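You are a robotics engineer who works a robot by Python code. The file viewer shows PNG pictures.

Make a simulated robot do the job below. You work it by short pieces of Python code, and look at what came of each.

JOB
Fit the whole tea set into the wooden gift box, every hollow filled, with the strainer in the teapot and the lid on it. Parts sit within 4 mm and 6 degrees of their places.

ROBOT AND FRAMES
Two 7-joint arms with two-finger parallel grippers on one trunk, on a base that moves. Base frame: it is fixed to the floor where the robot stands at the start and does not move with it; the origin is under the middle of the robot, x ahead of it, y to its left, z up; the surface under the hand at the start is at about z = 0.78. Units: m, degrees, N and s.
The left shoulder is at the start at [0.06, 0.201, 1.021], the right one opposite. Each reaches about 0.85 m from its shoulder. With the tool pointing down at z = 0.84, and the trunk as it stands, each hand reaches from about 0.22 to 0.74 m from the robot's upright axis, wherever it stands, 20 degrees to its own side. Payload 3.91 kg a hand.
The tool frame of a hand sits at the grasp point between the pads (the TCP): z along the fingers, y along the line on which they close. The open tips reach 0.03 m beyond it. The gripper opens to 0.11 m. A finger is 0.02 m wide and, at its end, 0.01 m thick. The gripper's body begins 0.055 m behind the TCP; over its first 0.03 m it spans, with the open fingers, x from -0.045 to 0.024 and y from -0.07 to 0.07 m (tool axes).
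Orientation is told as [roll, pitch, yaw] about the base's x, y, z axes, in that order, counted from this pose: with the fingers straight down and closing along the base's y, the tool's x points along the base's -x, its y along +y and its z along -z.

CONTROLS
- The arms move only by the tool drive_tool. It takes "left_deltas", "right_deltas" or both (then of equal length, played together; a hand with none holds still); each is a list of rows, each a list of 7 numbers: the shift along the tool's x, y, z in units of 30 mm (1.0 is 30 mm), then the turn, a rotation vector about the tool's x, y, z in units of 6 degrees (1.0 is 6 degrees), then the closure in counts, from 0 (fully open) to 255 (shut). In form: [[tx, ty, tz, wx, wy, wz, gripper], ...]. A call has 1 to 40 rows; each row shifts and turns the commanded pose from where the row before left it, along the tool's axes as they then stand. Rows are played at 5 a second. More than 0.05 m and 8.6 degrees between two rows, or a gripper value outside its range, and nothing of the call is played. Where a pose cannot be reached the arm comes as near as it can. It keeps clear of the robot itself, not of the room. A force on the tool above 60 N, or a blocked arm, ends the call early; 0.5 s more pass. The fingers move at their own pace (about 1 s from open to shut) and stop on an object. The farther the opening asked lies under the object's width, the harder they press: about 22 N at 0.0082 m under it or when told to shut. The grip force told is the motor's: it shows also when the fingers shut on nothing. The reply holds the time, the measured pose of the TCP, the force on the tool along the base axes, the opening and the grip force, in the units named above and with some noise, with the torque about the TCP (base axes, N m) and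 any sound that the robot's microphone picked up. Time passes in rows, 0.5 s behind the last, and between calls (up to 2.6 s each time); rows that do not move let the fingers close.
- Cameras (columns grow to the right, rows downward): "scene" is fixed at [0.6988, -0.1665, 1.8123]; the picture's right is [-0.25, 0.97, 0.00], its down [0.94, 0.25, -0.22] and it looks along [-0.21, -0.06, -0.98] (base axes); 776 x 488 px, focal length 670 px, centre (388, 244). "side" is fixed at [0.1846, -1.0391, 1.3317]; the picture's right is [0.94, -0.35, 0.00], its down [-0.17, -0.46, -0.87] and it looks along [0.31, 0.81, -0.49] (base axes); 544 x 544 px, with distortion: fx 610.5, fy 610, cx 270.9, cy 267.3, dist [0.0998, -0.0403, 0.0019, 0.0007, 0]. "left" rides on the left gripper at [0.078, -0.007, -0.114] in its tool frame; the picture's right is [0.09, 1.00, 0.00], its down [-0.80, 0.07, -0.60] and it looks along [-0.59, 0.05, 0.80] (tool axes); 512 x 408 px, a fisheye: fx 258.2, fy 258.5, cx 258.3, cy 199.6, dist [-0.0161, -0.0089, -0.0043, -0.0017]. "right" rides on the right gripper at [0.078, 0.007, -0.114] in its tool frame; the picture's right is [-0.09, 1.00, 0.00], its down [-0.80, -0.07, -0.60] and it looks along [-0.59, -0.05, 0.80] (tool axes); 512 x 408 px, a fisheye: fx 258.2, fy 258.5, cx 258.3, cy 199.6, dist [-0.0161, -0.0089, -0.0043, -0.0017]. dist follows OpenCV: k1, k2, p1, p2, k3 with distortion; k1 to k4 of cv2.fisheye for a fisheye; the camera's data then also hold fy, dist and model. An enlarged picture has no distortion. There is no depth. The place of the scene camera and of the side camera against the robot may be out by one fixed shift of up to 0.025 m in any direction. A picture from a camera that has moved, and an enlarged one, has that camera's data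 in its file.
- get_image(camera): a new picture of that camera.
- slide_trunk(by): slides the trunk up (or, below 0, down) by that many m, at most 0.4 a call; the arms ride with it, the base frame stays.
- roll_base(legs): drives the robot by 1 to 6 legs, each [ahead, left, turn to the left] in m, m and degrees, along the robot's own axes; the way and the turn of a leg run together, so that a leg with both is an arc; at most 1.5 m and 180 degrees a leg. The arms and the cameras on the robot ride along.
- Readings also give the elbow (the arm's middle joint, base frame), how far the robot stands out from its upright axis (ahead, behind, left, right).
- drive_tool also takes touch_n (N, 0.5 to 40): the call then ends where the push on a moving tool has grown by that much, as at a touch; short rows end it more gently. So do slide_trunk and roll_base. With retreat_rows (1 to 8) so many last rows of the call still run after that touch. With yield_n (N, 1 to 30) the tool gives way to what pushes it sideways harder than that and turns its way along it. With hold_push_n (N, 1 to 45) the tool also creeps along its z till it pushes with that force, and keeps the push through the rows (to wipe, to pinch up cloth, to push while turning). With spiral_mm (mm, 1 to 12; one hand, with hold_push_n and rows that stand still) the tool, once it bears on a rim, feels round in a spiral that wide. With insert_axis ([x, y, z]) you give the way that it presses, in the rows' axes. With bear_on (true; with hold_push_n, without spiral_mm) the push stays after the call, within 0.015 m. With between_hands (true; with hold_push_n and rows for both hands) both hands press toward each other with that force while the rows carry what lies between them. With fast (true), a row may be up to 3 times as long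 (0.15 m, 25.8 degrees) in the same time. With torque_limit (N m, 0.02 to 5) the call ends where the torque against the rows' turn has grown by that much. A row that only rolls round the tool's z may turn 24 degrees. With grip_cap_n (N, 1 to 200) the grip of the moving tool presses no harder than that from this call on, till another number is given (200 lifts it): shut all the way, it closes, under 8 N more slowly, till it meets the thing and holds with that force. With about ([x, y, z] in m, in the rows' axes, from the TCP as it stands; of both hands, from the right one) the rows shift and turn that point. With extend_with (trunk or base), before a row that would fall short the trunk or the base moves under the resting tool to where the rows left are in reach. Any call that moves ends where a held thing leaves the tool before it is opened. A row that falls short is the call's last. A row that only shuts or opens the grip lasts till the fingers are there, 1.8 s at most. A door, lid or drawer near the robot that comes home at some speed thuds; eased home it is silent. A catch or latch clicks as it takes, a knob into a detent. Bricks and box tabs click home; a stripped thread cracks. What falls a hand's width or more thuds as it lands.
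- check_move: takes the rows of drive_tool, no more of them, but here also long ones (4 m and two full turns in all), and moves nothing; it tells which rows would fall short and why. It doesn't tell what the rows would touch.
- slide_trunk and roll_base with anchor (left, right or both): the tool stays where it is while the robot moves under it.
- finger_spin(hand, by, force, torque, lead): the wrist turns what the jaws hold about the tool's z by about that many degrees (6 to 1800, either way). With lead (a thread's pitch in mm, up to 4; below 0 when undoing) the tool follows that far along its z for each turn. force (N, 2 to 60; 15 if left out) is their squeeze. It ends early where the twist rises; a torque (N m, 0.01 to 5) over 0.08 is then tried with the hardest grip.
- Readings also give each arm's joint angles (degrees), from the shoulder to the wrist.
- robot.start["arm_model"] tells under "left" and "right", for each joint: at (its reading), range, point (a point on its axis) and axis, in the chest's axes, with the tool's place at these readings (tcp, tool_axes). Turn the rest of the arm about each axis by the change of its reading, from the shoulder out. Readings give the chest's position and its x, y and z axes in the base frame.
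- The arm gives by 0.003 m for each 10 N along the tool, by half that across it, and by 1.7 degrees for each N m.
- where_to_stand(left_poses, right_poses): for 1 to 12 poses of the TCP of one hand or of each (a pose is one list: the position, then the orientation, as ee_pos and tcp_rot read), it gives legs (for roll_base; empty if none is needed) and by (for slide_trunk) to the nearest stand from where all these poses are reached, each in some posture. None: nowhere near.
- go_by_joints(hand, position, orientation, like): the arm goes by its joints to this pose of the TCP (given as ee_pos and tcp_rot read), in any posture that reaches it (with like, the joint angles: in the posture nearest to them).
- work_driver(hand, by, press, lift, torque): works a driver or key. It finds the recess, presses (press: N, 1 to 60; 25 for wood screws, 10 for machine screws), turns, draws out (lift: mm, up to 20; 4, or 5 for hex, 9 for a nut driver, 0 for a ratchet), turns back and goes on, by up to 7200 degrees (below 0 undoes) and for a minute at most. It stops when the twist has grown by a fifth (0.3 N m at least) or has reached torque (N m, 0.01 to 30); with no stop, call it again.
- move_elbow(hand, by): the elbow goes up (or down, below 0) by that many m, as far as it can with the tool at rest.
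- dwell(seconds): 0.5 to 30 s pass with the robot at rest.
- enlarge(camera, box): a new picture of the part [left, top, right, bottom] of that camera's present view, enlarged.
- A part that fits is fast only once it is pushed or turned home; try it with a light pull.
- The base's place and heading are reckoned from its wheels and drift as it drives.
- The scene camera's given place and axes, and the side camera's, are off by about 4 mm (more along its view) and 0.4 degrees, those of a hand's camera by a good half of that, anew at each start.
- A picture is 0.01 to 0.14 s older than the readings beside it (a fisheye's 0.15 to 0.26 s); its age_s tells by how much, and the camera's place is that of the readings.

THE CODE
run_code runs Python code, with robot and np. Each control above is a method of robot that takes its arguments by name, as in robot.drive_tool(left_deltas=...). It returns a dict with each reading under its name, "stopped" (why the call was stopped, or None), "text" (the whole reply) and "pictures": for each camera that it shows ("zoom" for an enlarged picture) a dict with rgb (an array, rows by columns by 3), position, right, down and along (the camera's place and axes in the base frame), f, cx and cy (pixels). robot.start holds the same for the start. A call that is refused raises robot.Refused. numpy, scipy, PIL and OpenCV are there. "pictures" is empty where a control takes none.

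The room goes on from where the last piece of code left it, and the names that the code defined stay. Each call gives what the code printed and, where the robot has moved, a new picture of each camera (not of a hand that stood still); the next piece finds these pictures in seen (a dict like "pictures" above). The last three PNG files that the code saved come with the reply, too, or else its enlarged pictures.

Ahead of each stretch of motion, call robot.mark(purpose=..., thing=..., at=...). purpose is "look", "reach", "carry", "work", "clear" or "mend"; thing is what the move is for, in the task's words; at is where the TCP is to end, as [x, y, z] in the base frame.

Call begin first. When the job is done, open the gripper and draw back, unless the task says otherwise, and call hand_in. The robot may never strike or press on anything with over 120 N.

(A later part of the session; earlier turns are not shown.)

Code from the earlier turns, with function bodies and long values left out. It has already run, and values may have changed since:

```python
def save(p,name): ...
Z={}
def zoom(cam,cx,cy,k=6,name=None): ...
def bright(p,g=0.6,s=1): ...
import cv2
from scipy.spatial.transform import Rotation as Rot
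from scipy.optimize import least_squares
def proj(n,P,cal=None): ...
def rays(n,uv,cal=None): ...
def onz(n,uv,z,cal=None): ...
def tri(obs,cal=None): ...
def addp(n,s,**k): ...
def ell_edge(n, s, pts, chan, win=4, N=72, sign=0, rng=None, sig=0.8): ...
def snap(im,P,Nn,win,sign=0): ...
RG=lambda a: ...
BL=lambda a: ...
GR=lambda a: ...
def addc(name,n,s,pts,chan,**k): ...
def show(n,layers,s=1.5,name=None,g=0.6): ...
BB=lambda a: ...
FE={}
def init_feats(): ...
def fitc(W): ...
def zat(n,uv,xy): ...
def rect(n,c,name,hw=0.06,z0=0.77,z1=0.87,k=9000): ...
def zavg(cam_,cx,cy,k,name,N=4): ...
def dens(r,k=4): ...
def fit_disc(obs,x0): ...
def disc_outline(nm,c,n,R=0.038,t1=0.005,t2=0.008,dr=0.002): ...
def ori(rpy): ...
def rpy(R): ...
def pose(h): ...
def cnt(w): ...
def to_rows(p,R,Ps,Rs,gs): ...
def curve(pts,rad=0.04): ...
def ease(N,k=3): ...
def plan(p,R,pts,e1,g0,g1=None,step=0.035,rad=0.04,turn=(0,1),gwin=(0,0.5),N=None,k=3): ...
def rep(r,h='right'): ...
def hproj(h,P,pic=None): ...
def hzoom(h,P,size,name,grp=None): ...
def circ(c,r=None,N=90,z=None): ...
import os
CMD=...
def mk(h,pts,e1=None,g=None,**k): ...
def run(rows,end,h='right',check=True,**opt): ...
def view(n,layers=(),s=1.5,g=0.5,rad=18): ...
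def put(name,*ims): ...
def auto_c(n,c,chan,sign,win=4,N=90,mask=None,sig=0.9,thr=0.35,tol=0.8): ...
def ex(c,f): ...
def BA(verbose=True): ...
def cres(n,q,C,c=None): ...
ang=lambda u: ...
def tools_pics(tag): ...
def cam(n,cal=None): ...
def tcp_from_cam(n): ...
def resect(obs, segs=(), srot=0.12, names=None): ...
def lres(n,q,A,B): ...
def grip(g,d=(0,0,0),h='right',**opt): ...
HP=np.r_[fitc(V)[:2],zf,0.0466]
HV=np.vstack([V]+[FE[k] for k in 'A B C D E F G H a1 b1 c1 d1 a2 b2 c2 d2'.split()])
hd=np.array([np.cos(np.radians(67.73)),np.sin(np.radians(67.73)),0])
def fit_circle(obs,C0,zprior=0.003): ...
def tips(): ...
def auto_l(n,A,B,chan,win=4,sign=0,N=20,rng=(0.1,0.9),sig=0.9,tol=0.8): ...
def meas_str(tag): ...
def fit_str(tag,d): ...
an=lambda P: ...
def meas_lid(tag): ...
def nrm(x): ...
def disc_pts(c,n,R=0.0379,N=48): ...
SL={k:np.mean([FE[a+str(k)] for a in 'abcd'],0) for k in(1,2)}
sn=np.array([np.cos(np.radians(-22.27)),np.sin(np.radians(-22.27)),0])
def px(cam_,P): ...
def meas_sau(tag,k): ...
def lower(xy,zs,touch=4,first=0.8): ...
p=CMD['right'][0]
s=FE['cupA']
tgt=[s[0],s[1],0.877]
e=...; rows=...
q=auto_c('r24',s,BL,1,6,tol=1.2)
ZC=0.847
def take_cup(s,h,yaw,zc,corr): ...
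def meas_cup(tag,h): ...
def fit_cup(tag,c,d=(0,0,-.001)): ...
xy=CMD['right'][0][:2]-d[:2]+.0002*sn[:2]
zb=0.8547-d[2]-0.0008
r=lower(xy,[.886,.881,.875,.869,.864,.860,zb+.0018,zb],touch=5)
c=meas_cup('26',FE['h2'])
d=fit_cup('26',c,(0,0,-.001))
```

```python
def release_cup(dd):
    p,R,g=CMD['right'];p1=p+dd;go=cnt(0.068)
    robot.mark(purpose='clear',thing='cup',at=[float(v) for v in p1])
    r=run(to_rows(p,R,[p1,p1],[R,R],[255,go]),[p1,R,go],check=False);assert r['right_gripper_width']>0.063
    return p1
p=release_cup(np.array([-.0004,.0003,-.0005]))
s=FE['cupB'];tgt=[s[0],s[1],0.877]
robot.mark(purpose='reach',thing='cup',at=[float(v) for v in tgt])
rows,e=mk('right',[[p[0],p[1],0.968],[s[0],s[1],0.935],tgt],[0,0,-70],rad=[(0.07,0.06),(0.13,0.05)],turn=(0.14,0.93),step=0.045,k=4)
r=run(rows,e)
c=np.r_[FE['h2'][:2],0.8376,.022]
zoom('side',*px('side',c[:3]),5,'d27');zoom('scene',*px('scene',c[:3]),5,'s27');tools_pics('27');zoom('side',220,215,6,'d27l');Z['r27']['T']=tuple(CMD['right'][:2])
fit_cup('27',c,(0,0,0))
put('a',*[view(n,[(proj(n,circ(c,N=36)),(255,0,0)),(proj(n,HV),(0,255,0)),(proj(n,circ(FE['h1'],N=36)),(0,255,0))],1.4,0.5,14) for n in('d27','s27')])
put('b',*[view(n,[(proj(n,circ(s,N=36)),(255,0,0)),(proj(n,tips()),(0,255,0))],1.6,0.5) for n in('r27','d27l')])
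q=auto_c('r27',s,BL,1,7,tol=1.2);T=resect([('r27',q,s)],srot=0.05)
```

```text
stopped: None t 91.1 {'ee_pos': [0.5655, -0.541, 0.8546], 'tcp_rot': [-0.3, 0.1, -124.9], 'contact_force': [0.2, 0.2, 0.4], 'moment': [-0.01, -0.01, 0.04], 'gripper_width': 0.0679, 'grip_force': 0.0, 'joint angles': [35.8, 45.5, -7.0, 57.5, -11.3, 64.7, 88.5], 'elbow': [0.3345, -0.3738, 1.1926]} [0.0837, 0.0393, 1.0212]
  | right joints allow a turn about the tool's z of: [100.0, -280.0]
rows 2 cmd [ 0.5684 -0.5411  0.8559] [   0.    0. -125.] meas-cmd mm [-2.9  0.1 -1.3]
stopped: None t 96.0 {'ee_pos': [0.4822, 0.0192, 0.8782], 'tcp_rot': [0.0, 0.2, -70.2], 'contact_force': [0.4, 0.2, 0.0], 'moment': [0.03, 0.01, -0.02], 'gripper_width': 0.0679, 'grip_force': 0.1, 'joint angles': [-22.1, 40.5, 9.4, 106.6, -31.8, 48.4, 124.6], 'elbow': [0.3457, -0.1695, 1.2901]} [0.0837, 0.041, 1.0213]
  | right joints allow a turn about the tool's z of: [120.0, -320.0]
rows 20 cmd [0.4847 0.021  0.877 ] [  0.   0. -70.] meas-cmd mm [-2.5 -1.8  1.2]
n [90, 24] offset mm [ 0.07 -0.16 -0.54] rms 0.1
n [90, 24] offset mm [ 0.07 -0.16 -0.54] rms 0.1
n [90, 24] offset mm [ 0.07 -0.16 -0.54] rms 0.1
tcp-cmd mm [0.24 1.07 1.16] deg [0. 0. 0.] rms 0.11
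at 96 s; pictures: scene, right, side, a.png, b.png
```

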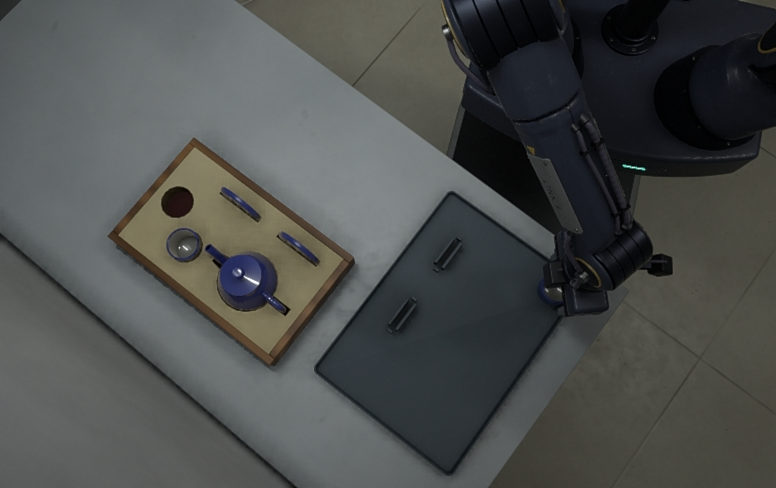

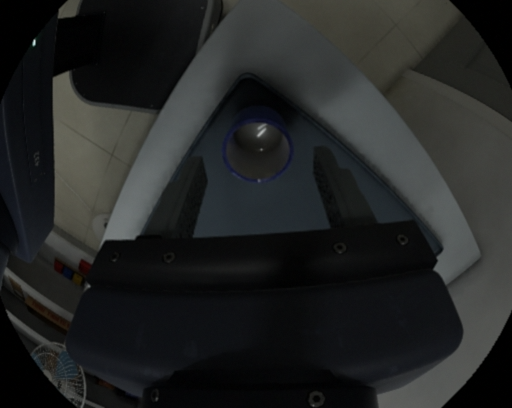

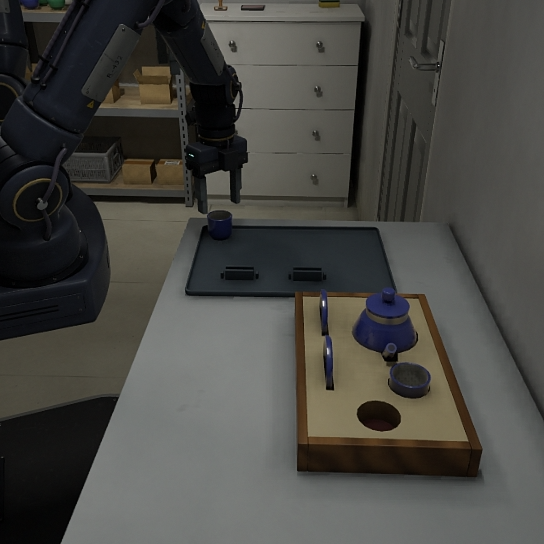

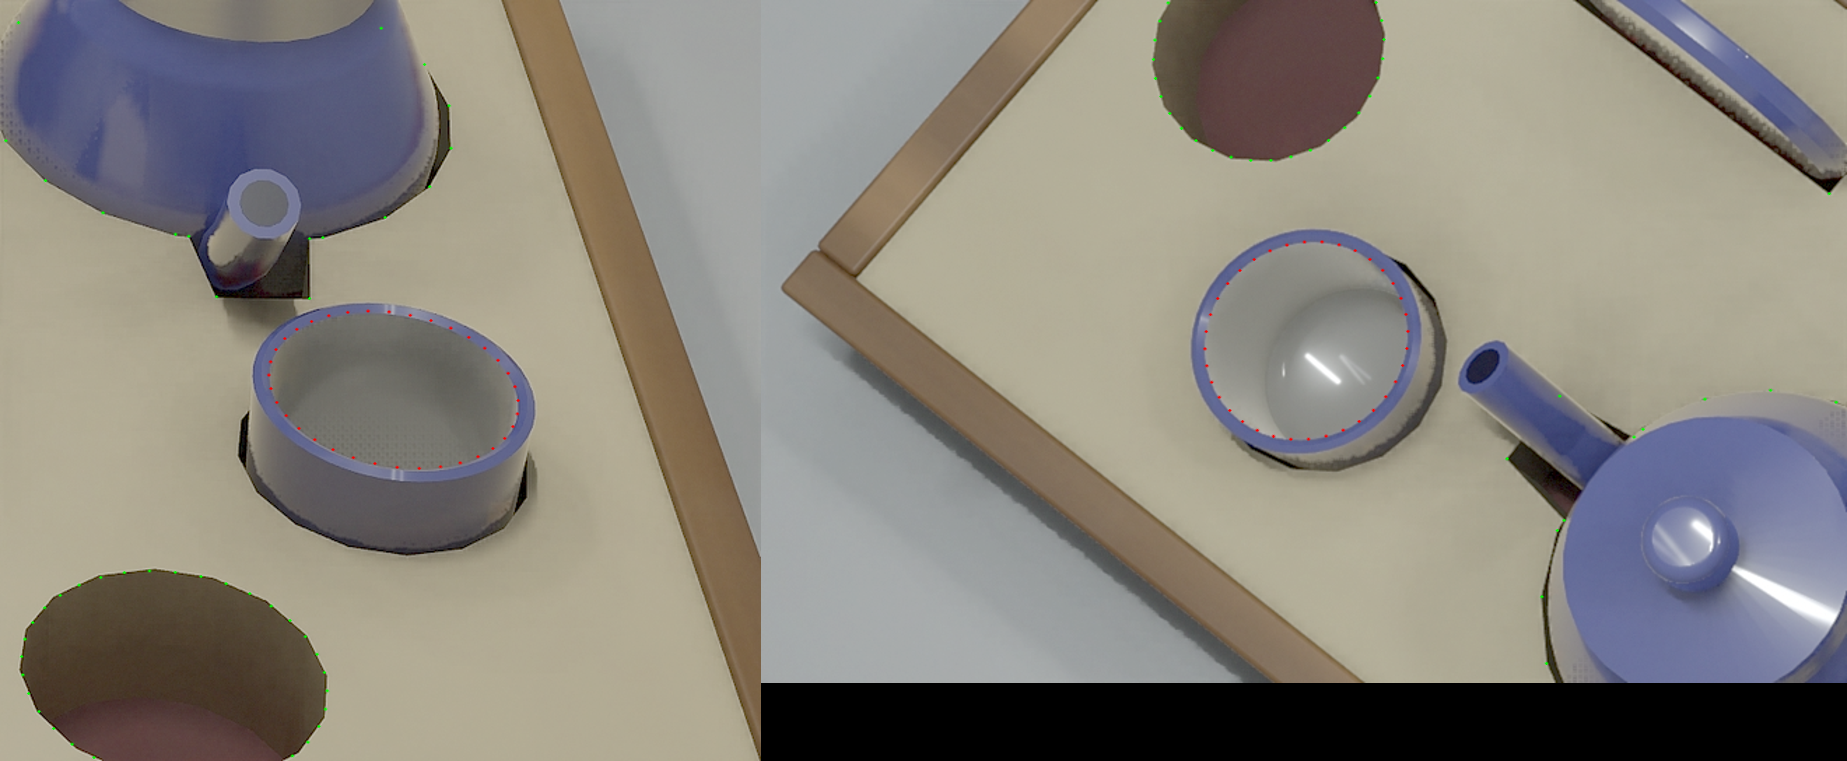

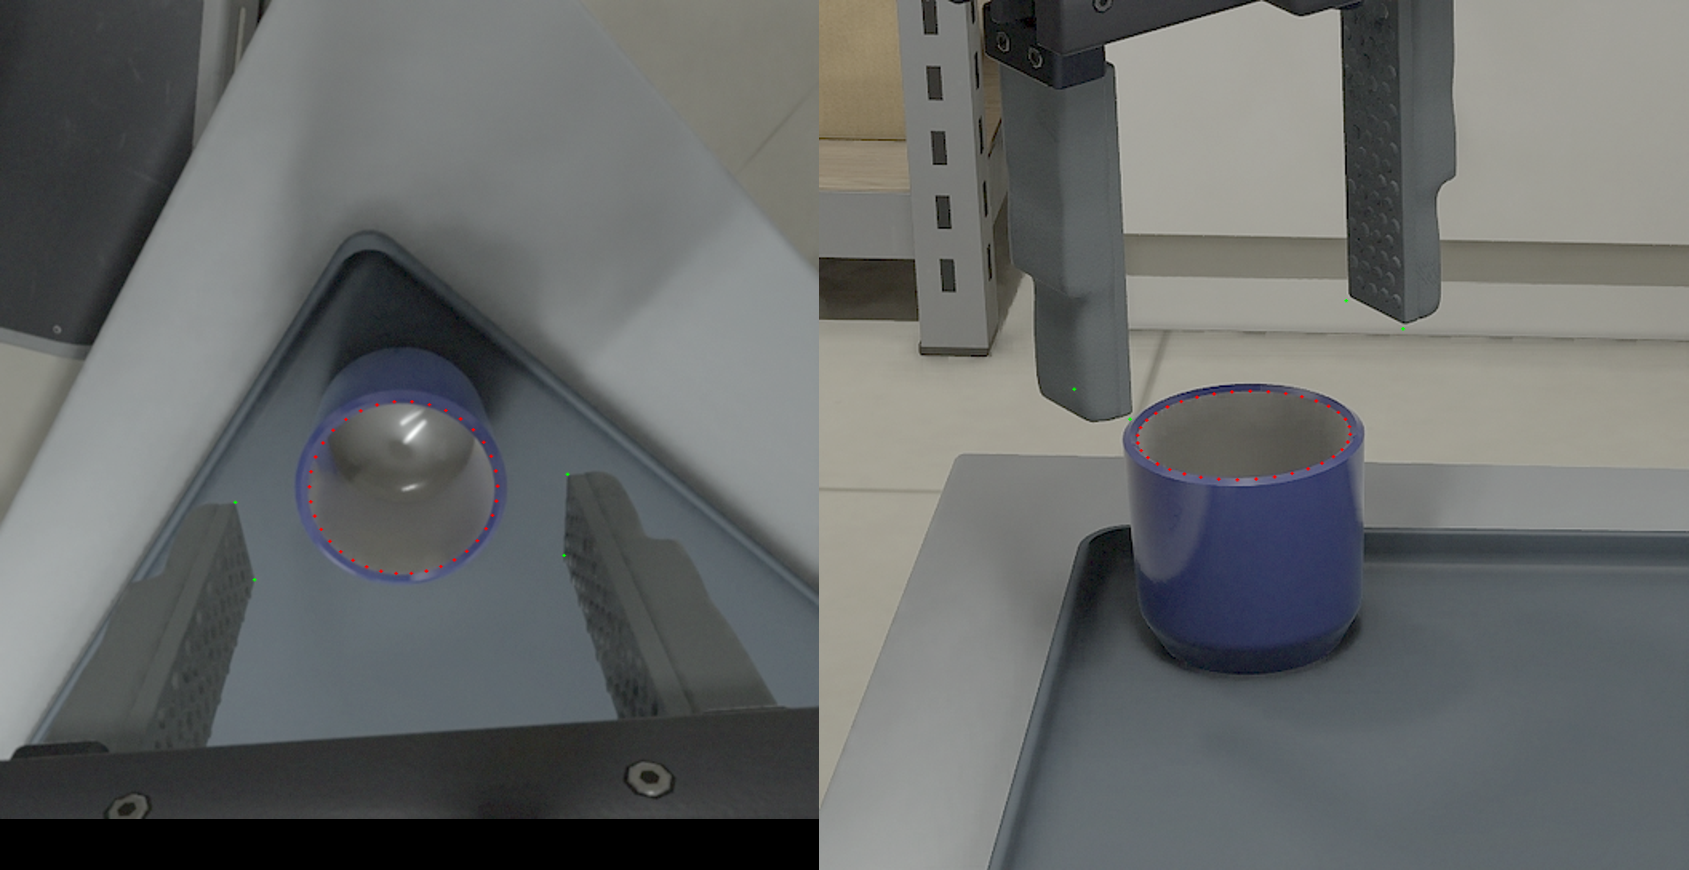

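```python
r=take_cup(FE['cupB'],FE['h1'],-125,0.966,np.array([0,-.0006]))
c=meas_cup('28',FE['h1']);d=fit_cup('28',c,(-.0008,0,-.002));os.remove('r.png')
```

```text
stopped: None t 98.6 {'ee_pos': [0.4806, 0.0205, 0.8486], 'tcp_rot': [0.0, 0.1, -70.2], 'contact_force': [0.6, -1.3, 1.3], 'moment': [-0.02, -0.03, 0.05], 'gripper_width': 0.0491, 'grip_force': 12.6, 'joint angles': [-21.5, 44.2, 8.5, 107.6, -35.0, 44.0, 127.1], 'elbow': [0.3616, -0.1645, 1.2796]} [0.0836, 0.041, 1.0213]
  | right joints allow a turn about the tool's z of: [120.0, -320.0]
rows 6 cmd [0.4847 0.0204 0.847 ] [  0.   0. -70.] meas-cmd mm [-4.1  0.1  1.6]
stopped: None t 104.5 {'ee_pos': [0.5016, -0.5766, 0.8911], 'tcp_rot': [-0.1, 0.1, -125.3], 'contact_force': [0.0, -0.3, 0.6], 'moment': [-0.03, -0.01, 0.03], 'gripper_width': 0.0489, 'grip_force': 12.2, 'joint angles': [38.6, 37.6, -12.7, 63.3, -6.2, 65.1, 79.5], 'elbow': [0.3038, -0.3738, 1.2275]} [0.0833, 0.0398, 1.0204]
  | right joints allow a turn about the tool's z of: [120.0, -270.0]
rows 25 cmd [ 0.5045 -0.5769  0.889 ] [   0.    0. -125.] meas-cmd mm [-2.9  0.3  2.1]
n [30, 24] offset mm [ 0.38  1.49 -0.6 ] rms 0.17
n [80, 24] offset mm [ 0.33  1.46 -0.67] rms 0.19
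n [80, 24] offset mm [ 0.33  1.46 -0.67] rms 0.18
at 105 s; pictures: scene, right, side, d.png, s.png
```

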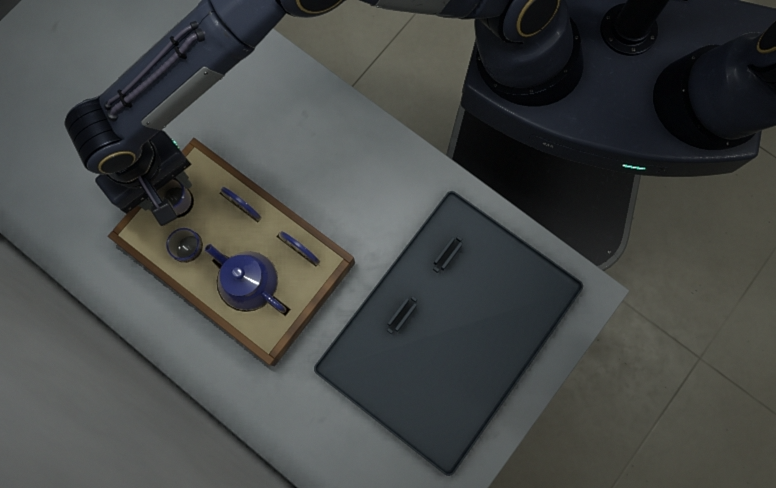

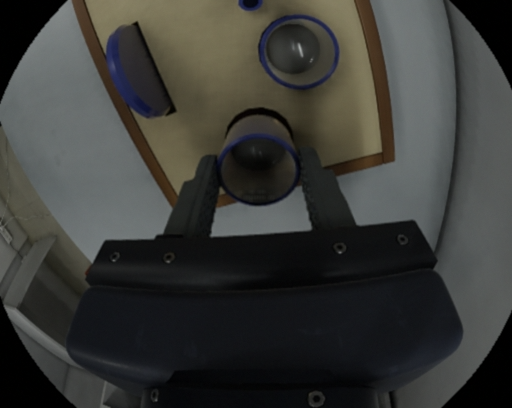

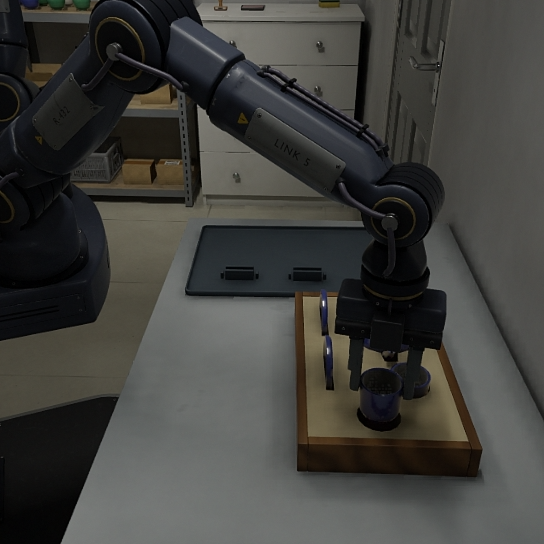

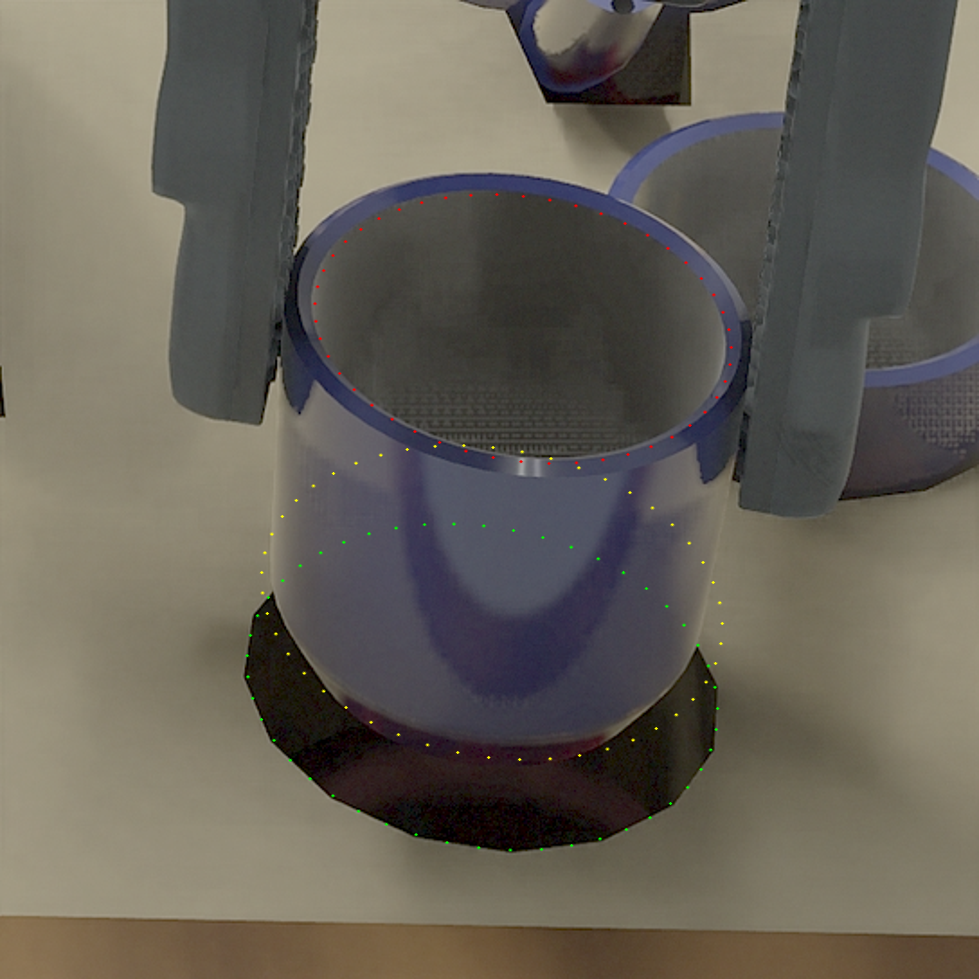

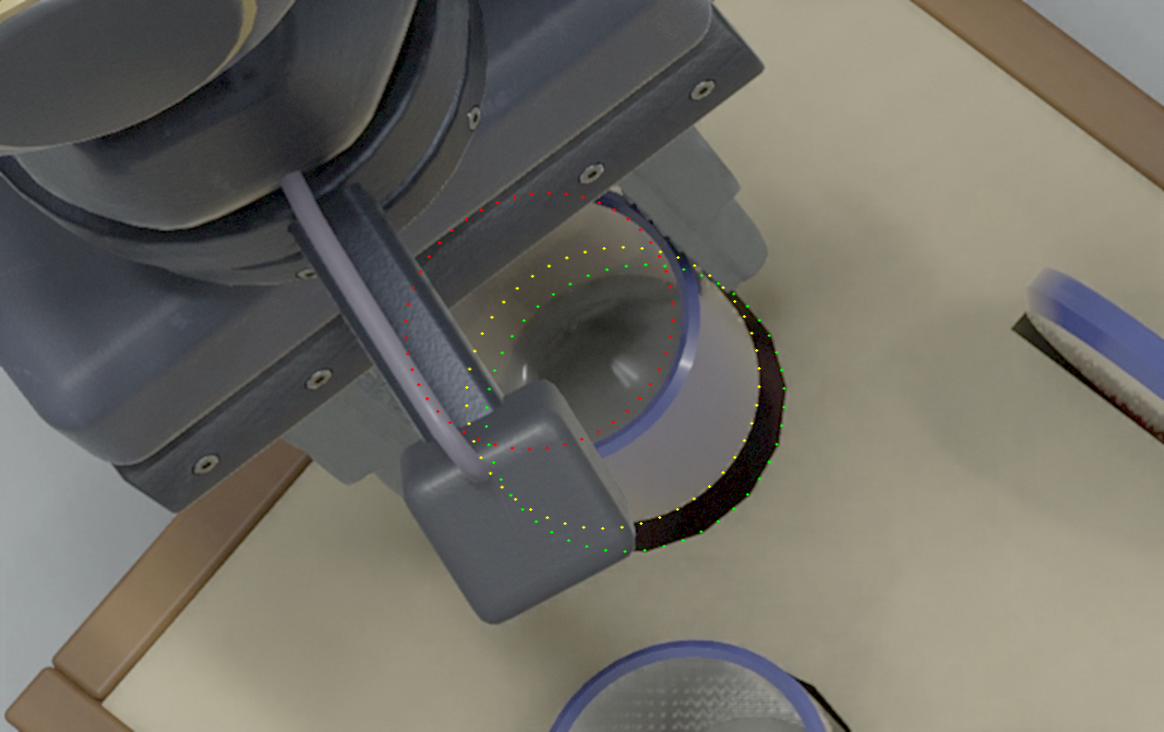

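```python
xy=CMD['right'][0][:2]-0.65*d[:2];zb=0.8553
robot.mark(purpose='carry',thing='cup',at=[float(xy[0]),float(xy[1]),float(zb)])
r=lower(xy,[.886,.881,.875,.869,.864,.860,zb+.0018,zb],touch=5)
c=meas_cup('29',FE['h1']);d=fit_cup('29',c,(0,0,-.001));print(c[2]+d[2]);os.remove('r.png');os.remove('s.png')
```

```text
stopped: None t 106.6 {'ee_pos': [0.5007, -0.5782, 0.8562], 'tcp_rot': [-0.2, 0.2, -125.2], 'contact_force': [0.2, 1.7, 2.1], 'moment': [0.03, -0.03, 0.03], 'gripper_width': 0.0489, 'grip_force': 12.4, 'joint angles': [40.9, 40.6, -10.6, 63.9, -7.1, 61.3, 79.7], 'elbow': [0.3087, -0.3852, 1.213]} [0.0833, 0.0399, 1.0205]
  | right joints allow a turn about the tool's z of: [120.0, -270.0]
rows 8 cmd [ 0.5043 -0.5779  0.8553] [   0.    0. -125.] meas-cmd mm [-3.6 -0.3  0.9]
n [75, 24] offset mm [-0.51 -0.78 -0.93] rms 0.26
n [77, 24] offset mm [-0.51 -0.79 -0.94] rms 0.27
n [78, 24] offset mm [-0.52 -0.78 -0.95] rms 0.28
0.837253019364141
at 107 s; pictures: scene, right, side, d.png
```

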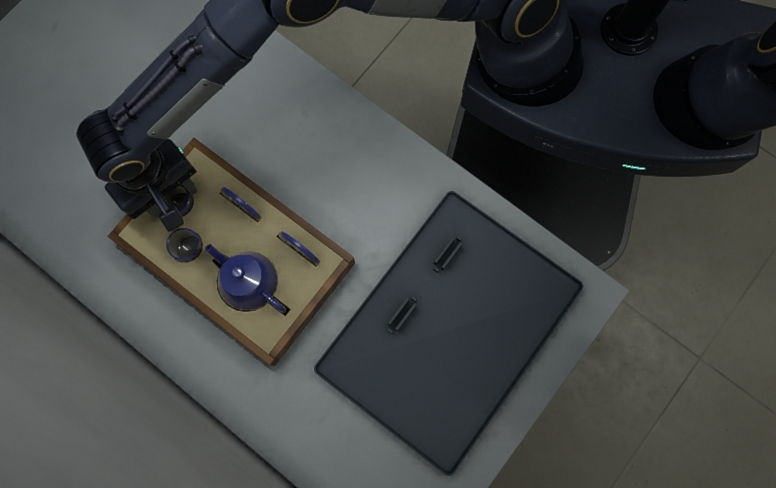

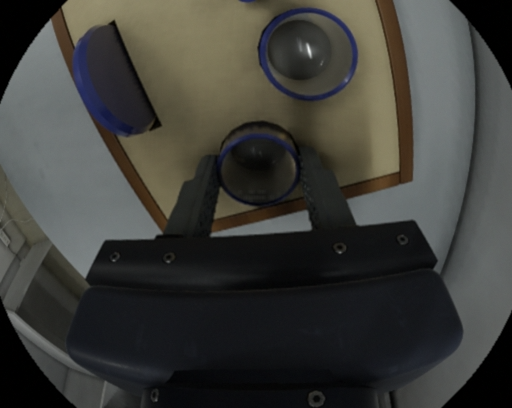

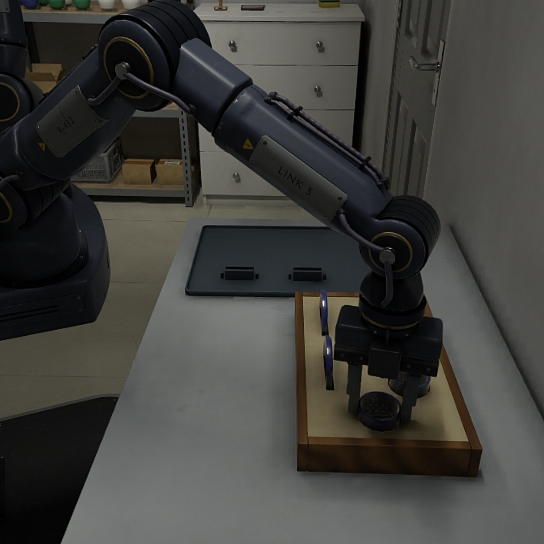

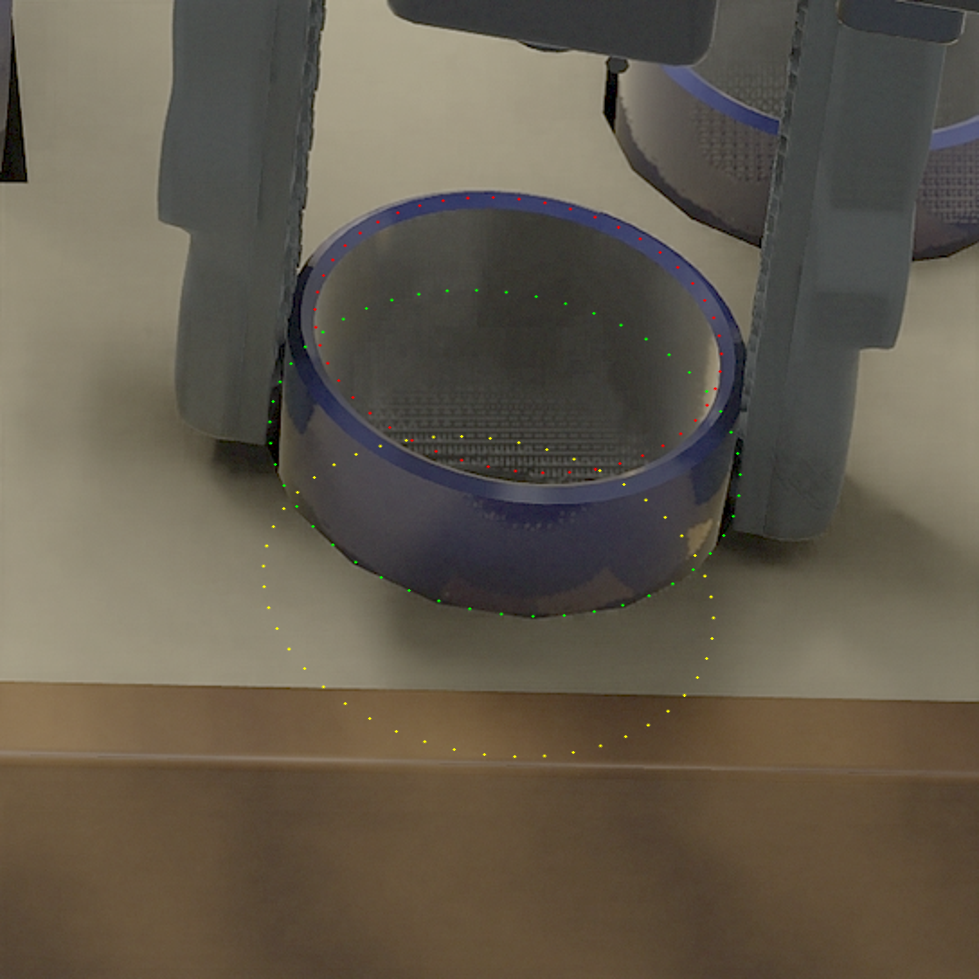

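```python
p=CMD['right'][0];tgt=[0.39,-0.50,1.03]
robot.mark(purpose='clear',thing='cup',at=tgt)
r=grip(cnt(0.068));assert r['right_gripper_width']>0.063
r=run(*mk('right',[[p[0],p[1],0.96],tgt],g=0.,gwin=(0.35,1),rad=[(0.06,0.06)],step=0.04,k=3))
for k in('h1','h2'):
    c=np.r_[FE[k][:2],0.8373,.022];zoom('side',*px('side',c[:3]),6,'d30');zoom('scene',*px('scene',c[:3]),6,'s30');print('cup',k,end=' ')
    fit_circle([(n,auto_c(n,c,BL,1,8,tol=1.2),c) for n in('d30','s30')],c)
zoom('side',387,318,5,'d31');zoom('scene',247,281,6,'s31')
cl=np.r_[HP[:2],0.8713,.0301];zoom('scene',270,228,5,'s32');zoom('side',328,340,4.5,'d32')
put('a',*[view(n,[(proj(n,circ(cl,N=36)),(255,0,0)),(proj(n,HV),(0,255,0))],1.5,0.55,14) for n in('d31','s31')])
put('b',*[view(n,[(disc_outline(n,np.r_[SL[k][:2],0.8294]-.004*sn,sn,.0379,.0055,.008,.003)[::2,0],(255,0,0)) for k in(1,2)],1.5,0.55,12) for n in('d32','s32')])
zoom('scene',232,250,2,'s33');zoom('side',388,375,2.6,'d33');put('c',view('s33',(),1.3,0.7),view('d33',(),1.2,0.7))
```

```text
stopped: None t 107.5 {'ee_pos': [0.4992, -0.5784, 0.8555], 'tcp_rot': [-0.2, 0.2, -125.2], 'contact_force': [0.7, -0.2, -0.3], 'mean force': [0.13, 0.27, 0.24], 'moment': [0.02, -0.03, 0.0], 'gripper_width': 0.0682, 'grip_force': 0.0, 'joint angles': [40.9, 40.6, -10.6, 63.9, -7.1, 61.3, 79.8], 'elbow': [0.3087, -0.3852, 1.213]} [0.0833, 0.0397, 1.0204]
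  | right joints allow a turn about the tool's z of: [120.0, -270.0]
rows 1 cmd [ 0.5043 -0.5779  0.8553] [   0.    0. -125.] meas-cmd mm [-5.1 -0.5  0.2]
stopped: None t 109.6 {'ee_pos': [0.3863, -0.4982, 1.03], 'tcp_rot': [0.0, 0.1, -125.2], 'contact_force': [-0.4, -0.2, 0.1], 'moment': [0.0, 0.0, 0.01], 'gripper_width': 0.1097, 'grip_force': 0.0, 'joint angles': [32.9, 5.8, -13.4, 87.9, -12.9, 72.2, 81.5], 'elbow': [0.1711, -0.291, 1.3322]} [0.0828, 0.0401, 1.0204]
  | right joints allow a turn about the tool's z of: [90.0, -250.0]
rows 9 cmd [ 0.39 -0.5   1.03] [   0.    0. -125.] meas-cmd mm [-3.7  1.8  0. ]
cup h1 n [90, 89] offset mm [-0.56 -0.78 -0.16] rms 0.09
cup h2 n [90, 90] offset mm [ 0.06 -0.16 -0.2 ] rms 0.11
at 110 s; pictures: scene, right, side, a.png, b.png, c.png
```

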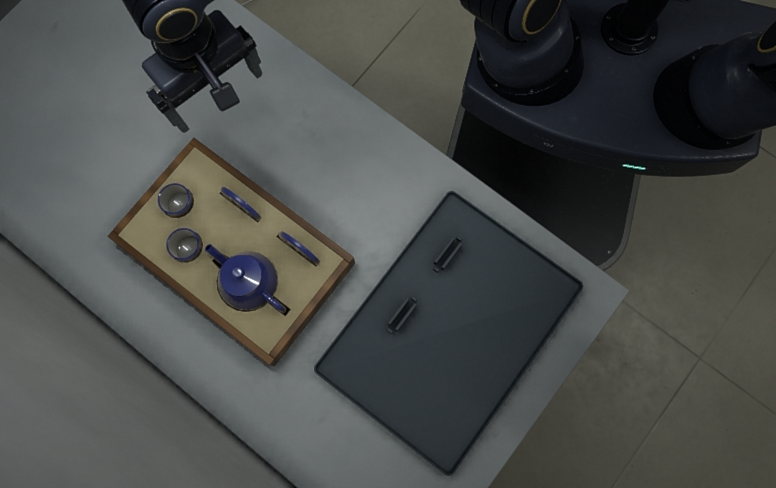

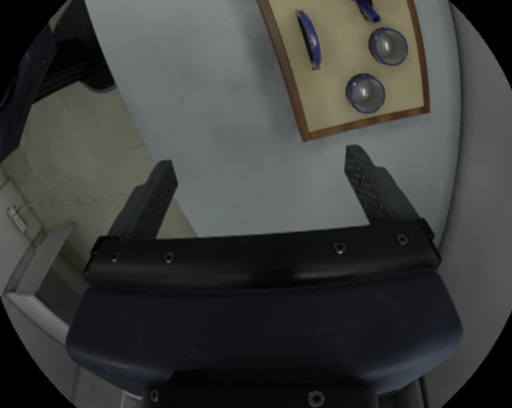

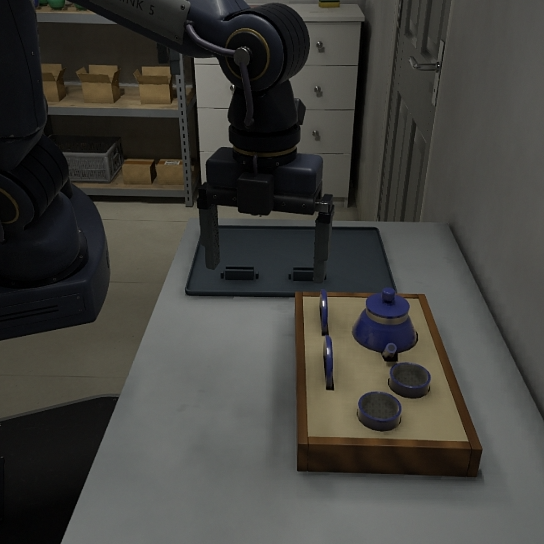

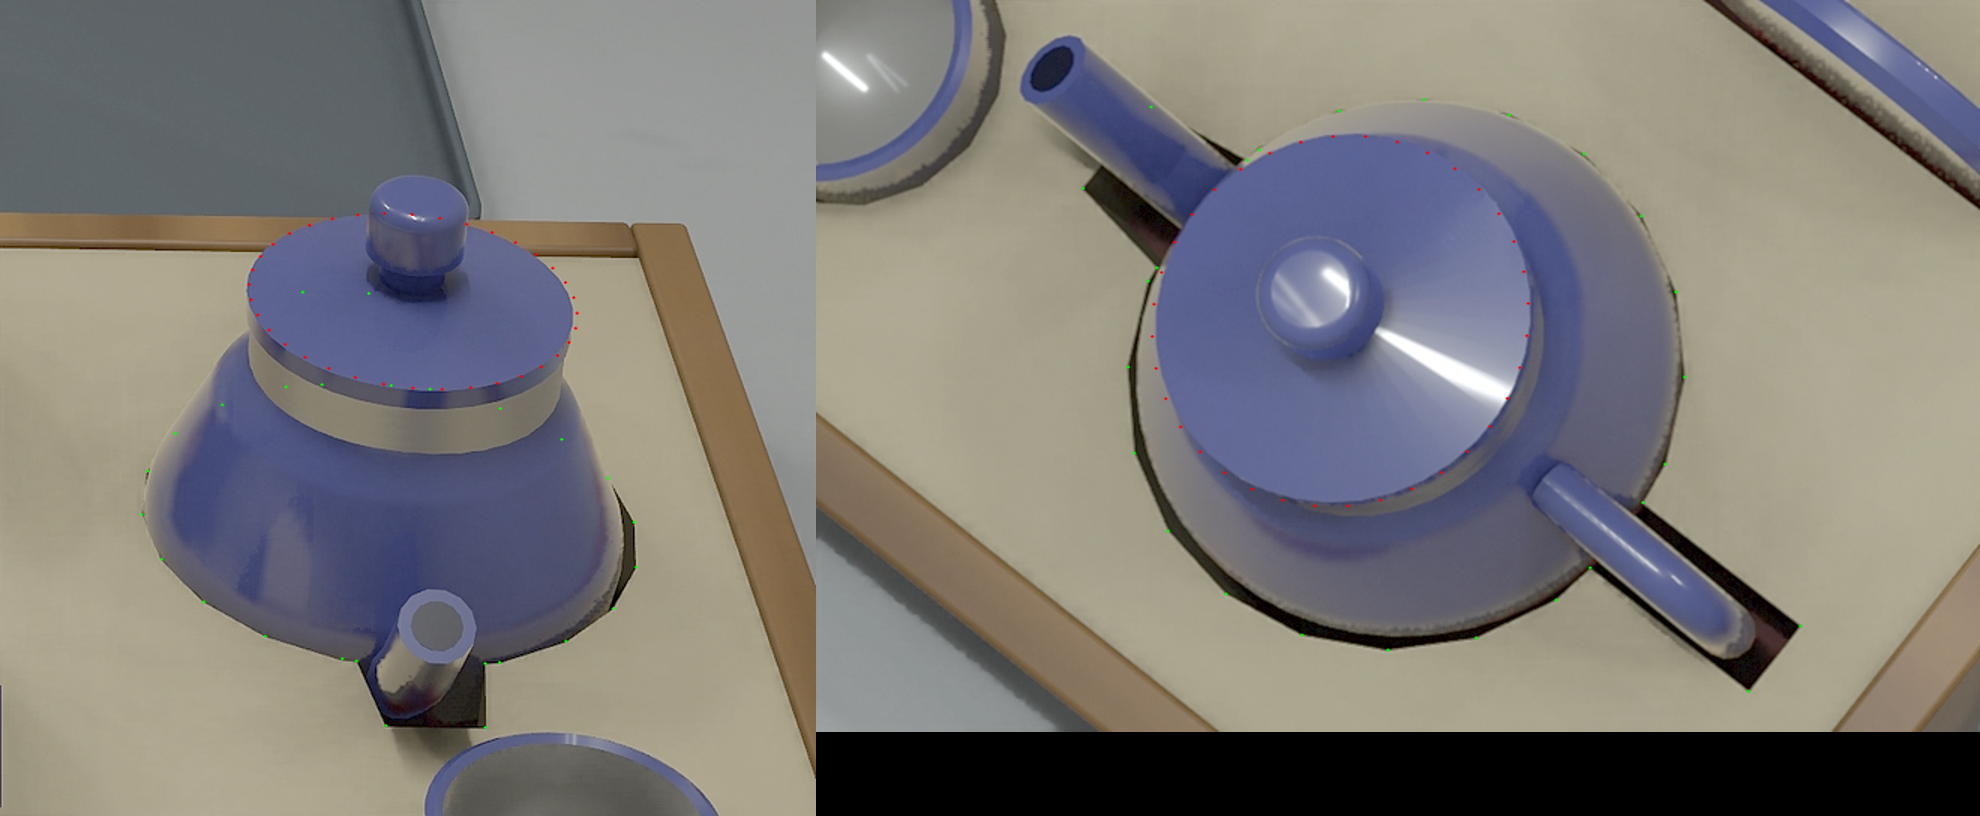

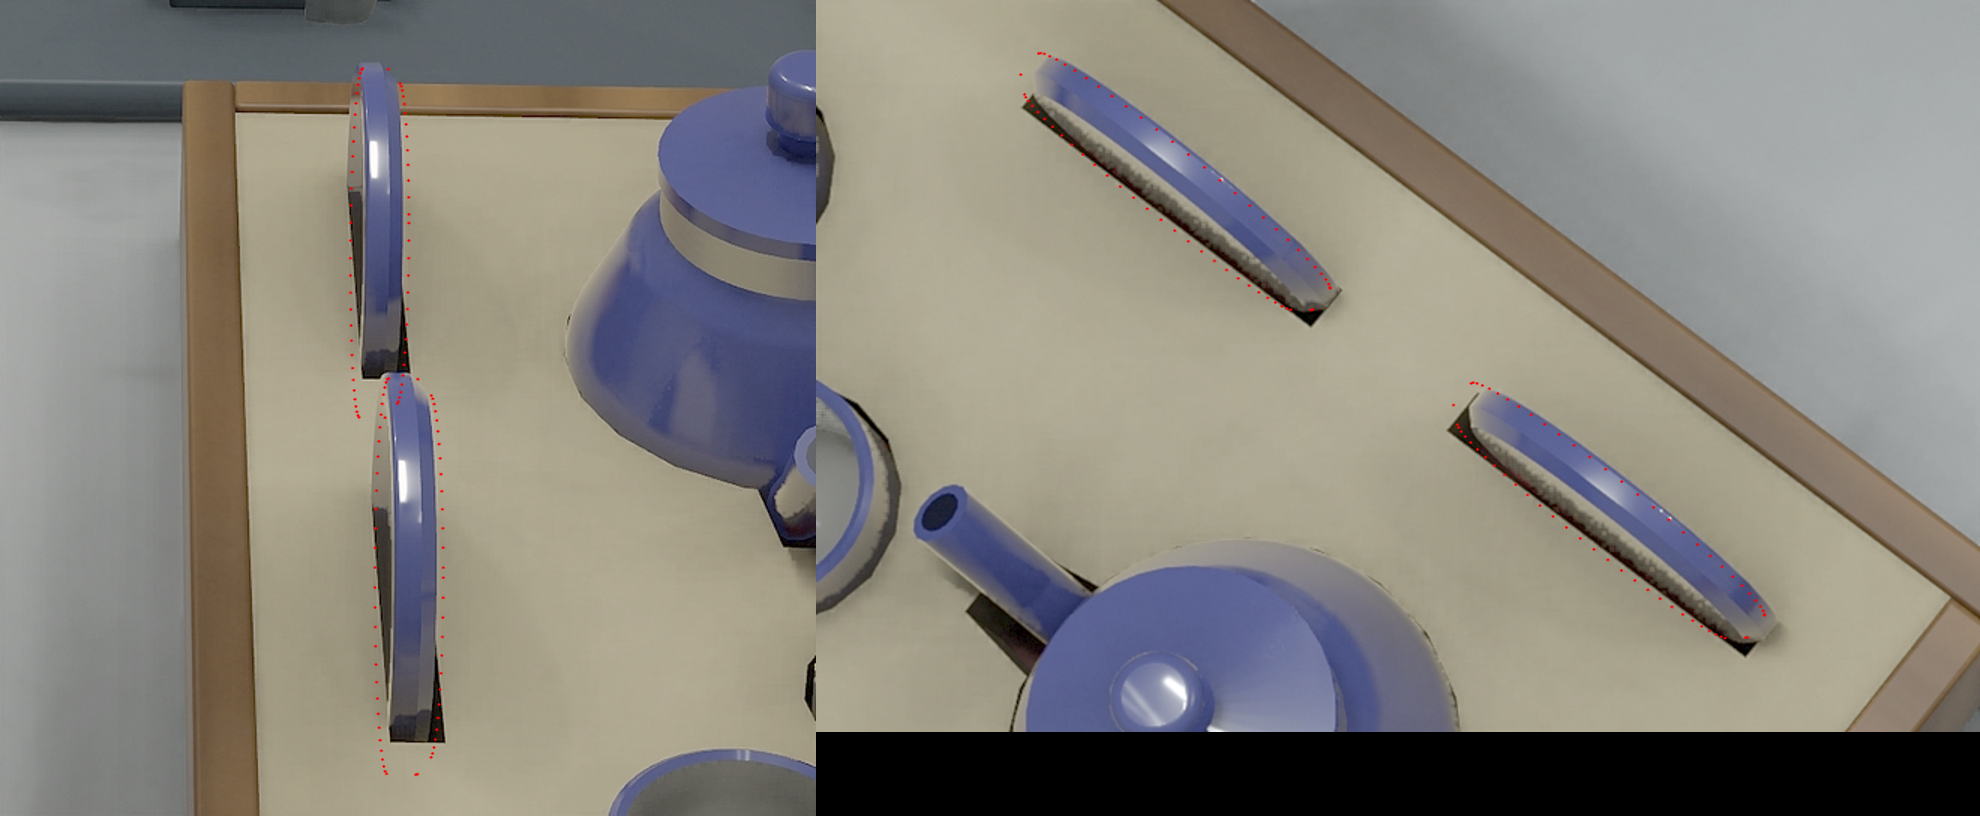

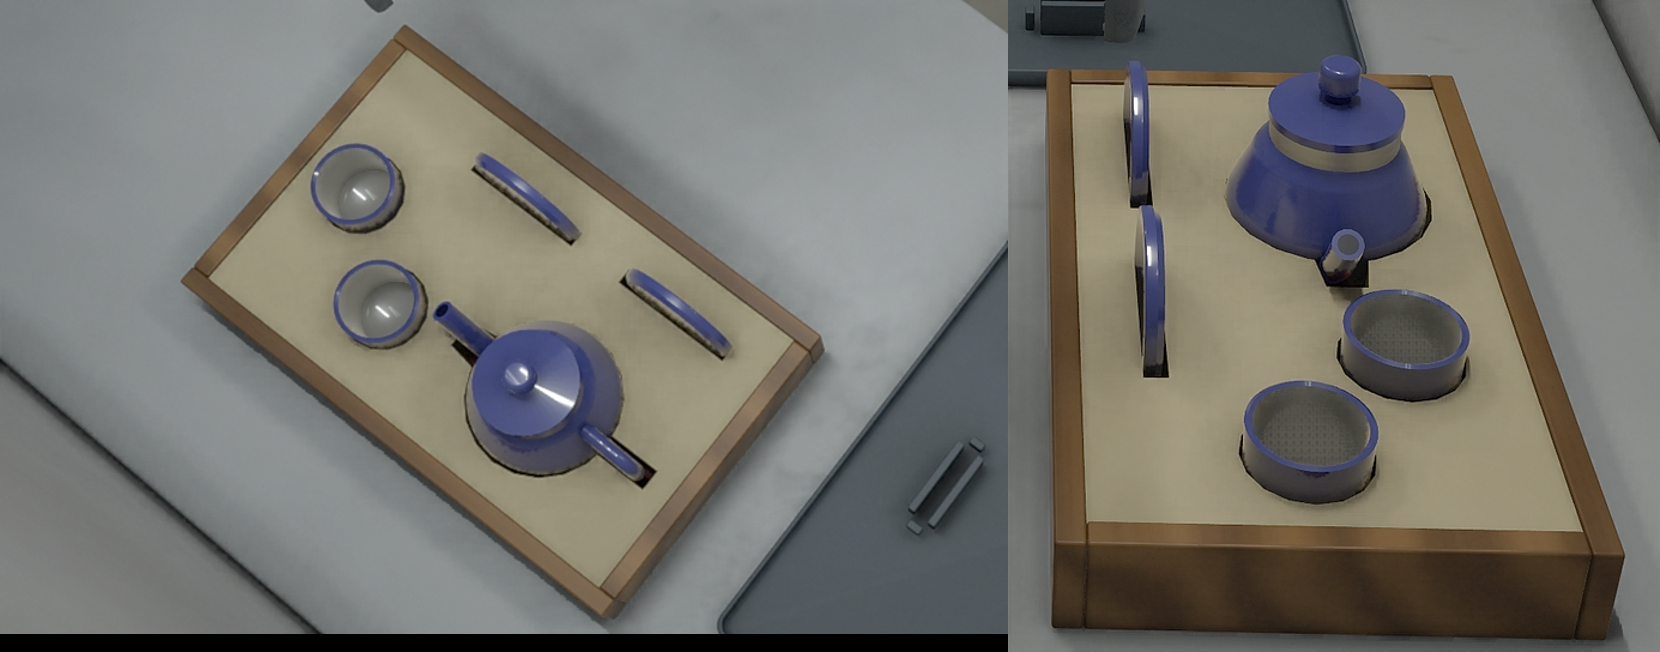

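```python
cb=np.r_[HP[:2],0.8201,.0453];cc=proj('s31',cb[:3])[0];an=lambda P:np.degrees(np.arctan2(*(P-cc).T[::-1]))
q=auto_c('s31',cb,BB,-1,8,mask=lambda P:(an(P)>55)|(an(P)<-165));f=fitc(onz('s31',q,cb[2]))
S,e=tri([('s31',np.array((1052-816,68))/1.5),('d31',np.array((437,625))/1.5)])
print('pot off mm',(f[:2]-HP[:2])*1000,'yaw err',ang(f[:2]-S[:2])-67.73,'spout z',S[2],'expected',FE['sp2'][2]+.0074)
print('lid',end=' ');fit_circle([('s31',auto_c('s31',cl,BB,-1,5),cl),('d31',auto_c('d31',cl,BL,-1,4,mask=lambda P:(P[:,1]<200)&(abs(P[:,0]-278)>40)),cl)],cl)
for k,pts in((2,[(1035,75),(1050,57),(1130,102),(1250,198),(1320,267),(1336,295),(1322,309)]),(1,[(1471,412),(1490,391),(1570,435),(1690,531),(1760,598),(1776,625),(1760,640)])):
    q=(np.array(pts)-[816,0])/1.5;q2=np.array({1:[(372,62),(403,200),(401,110),(401,300)],2:[(400,373),(437,520),(434,430),(435,660)]}[k])/1.5
    def res(x):
        n=Rot.from_rotvec(hd*np.radians(x[3])).apply(sn);c=np.r_[SL[k][:2],0.8292]+(x[0]*hd+x[1]*sn+[0,0,x[2]])/1000
        return np.array([cv2.pointPolygonTest(disc_outline(m,c-.004*n,n,.0379,.0055,.008,.003),(float(u),float(v)),True) for m,Q in(('s32',q),('d32',q2)) for u,v in Q])
    s_=least_squares(res,[2,-1,.3,1.],diff_step=.05);print('saucer',k,'along, across, z (mm), lean (deg)',s_.x.round(1),s_.fun.std().round(2))
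```

```text
pot off mm [-2.6602  0.4213] yaw err -0.797948097679793 spout z 0.8496048303255969 expected 0.8491637940999339
lid n [56, 35] offset mm [-0.65  0.05 -0.09] rms 0.21
saucer 2 along, across, z (mm), lean (deg) [ 2.  -1.1  0.1  0.4] 0.93
saucer 1 along, across, z (mm), lean (deg) [ 3.1 -1.2 -0.   0.6] 0.97
at 110 s; pictures: none, as the robot has not moved
```

```python
ims=[]
for k in(1,2):
    c=np.r_[SL[k][:2],0.8292];zavg('scene',*px('scene',c),6,'s34',3);zavg('side',*px('side',c),6,'d34',3)
    x=np.array([2.5,-1.1,0,0.5])
    def out(m,x):
        n=Rot.from_rotvec(hd*np.radians(x[3])).apply(sn);return disc_outline(m,c+(x[0]*hd+x[1]*sn+[0,0,x[2]])/1000-.004*n,n,.0379,.0055,.008,.003)
    o=out('s34',x)[:,0];im=view('s34',[(o,(255,0,0)),(proj('s34',HV),(0,255,0))],5,0.7,24)
    for e in(-1,1):
        u,v=(proj('s34',c+e*.034*hd)[0]*5).astype(int);ims.append(im[v-240:v+240,u-240:u+240])
put('a',*ims)
zavg('scene',247,281,6,'s35',3)
put('b',view('s35',[(proj('s35',circ(np.r_[HP[:2]+[-.001,.0003],0.8201,.0453],N=72)),(255,0,0))],2,0.6,16))
print(ang(HP[:2]+[-.001,.0003]-S[:2])-67.73)
```

```text
-2.060191555506691
at 110 s; pictures: a.png, b.png
```

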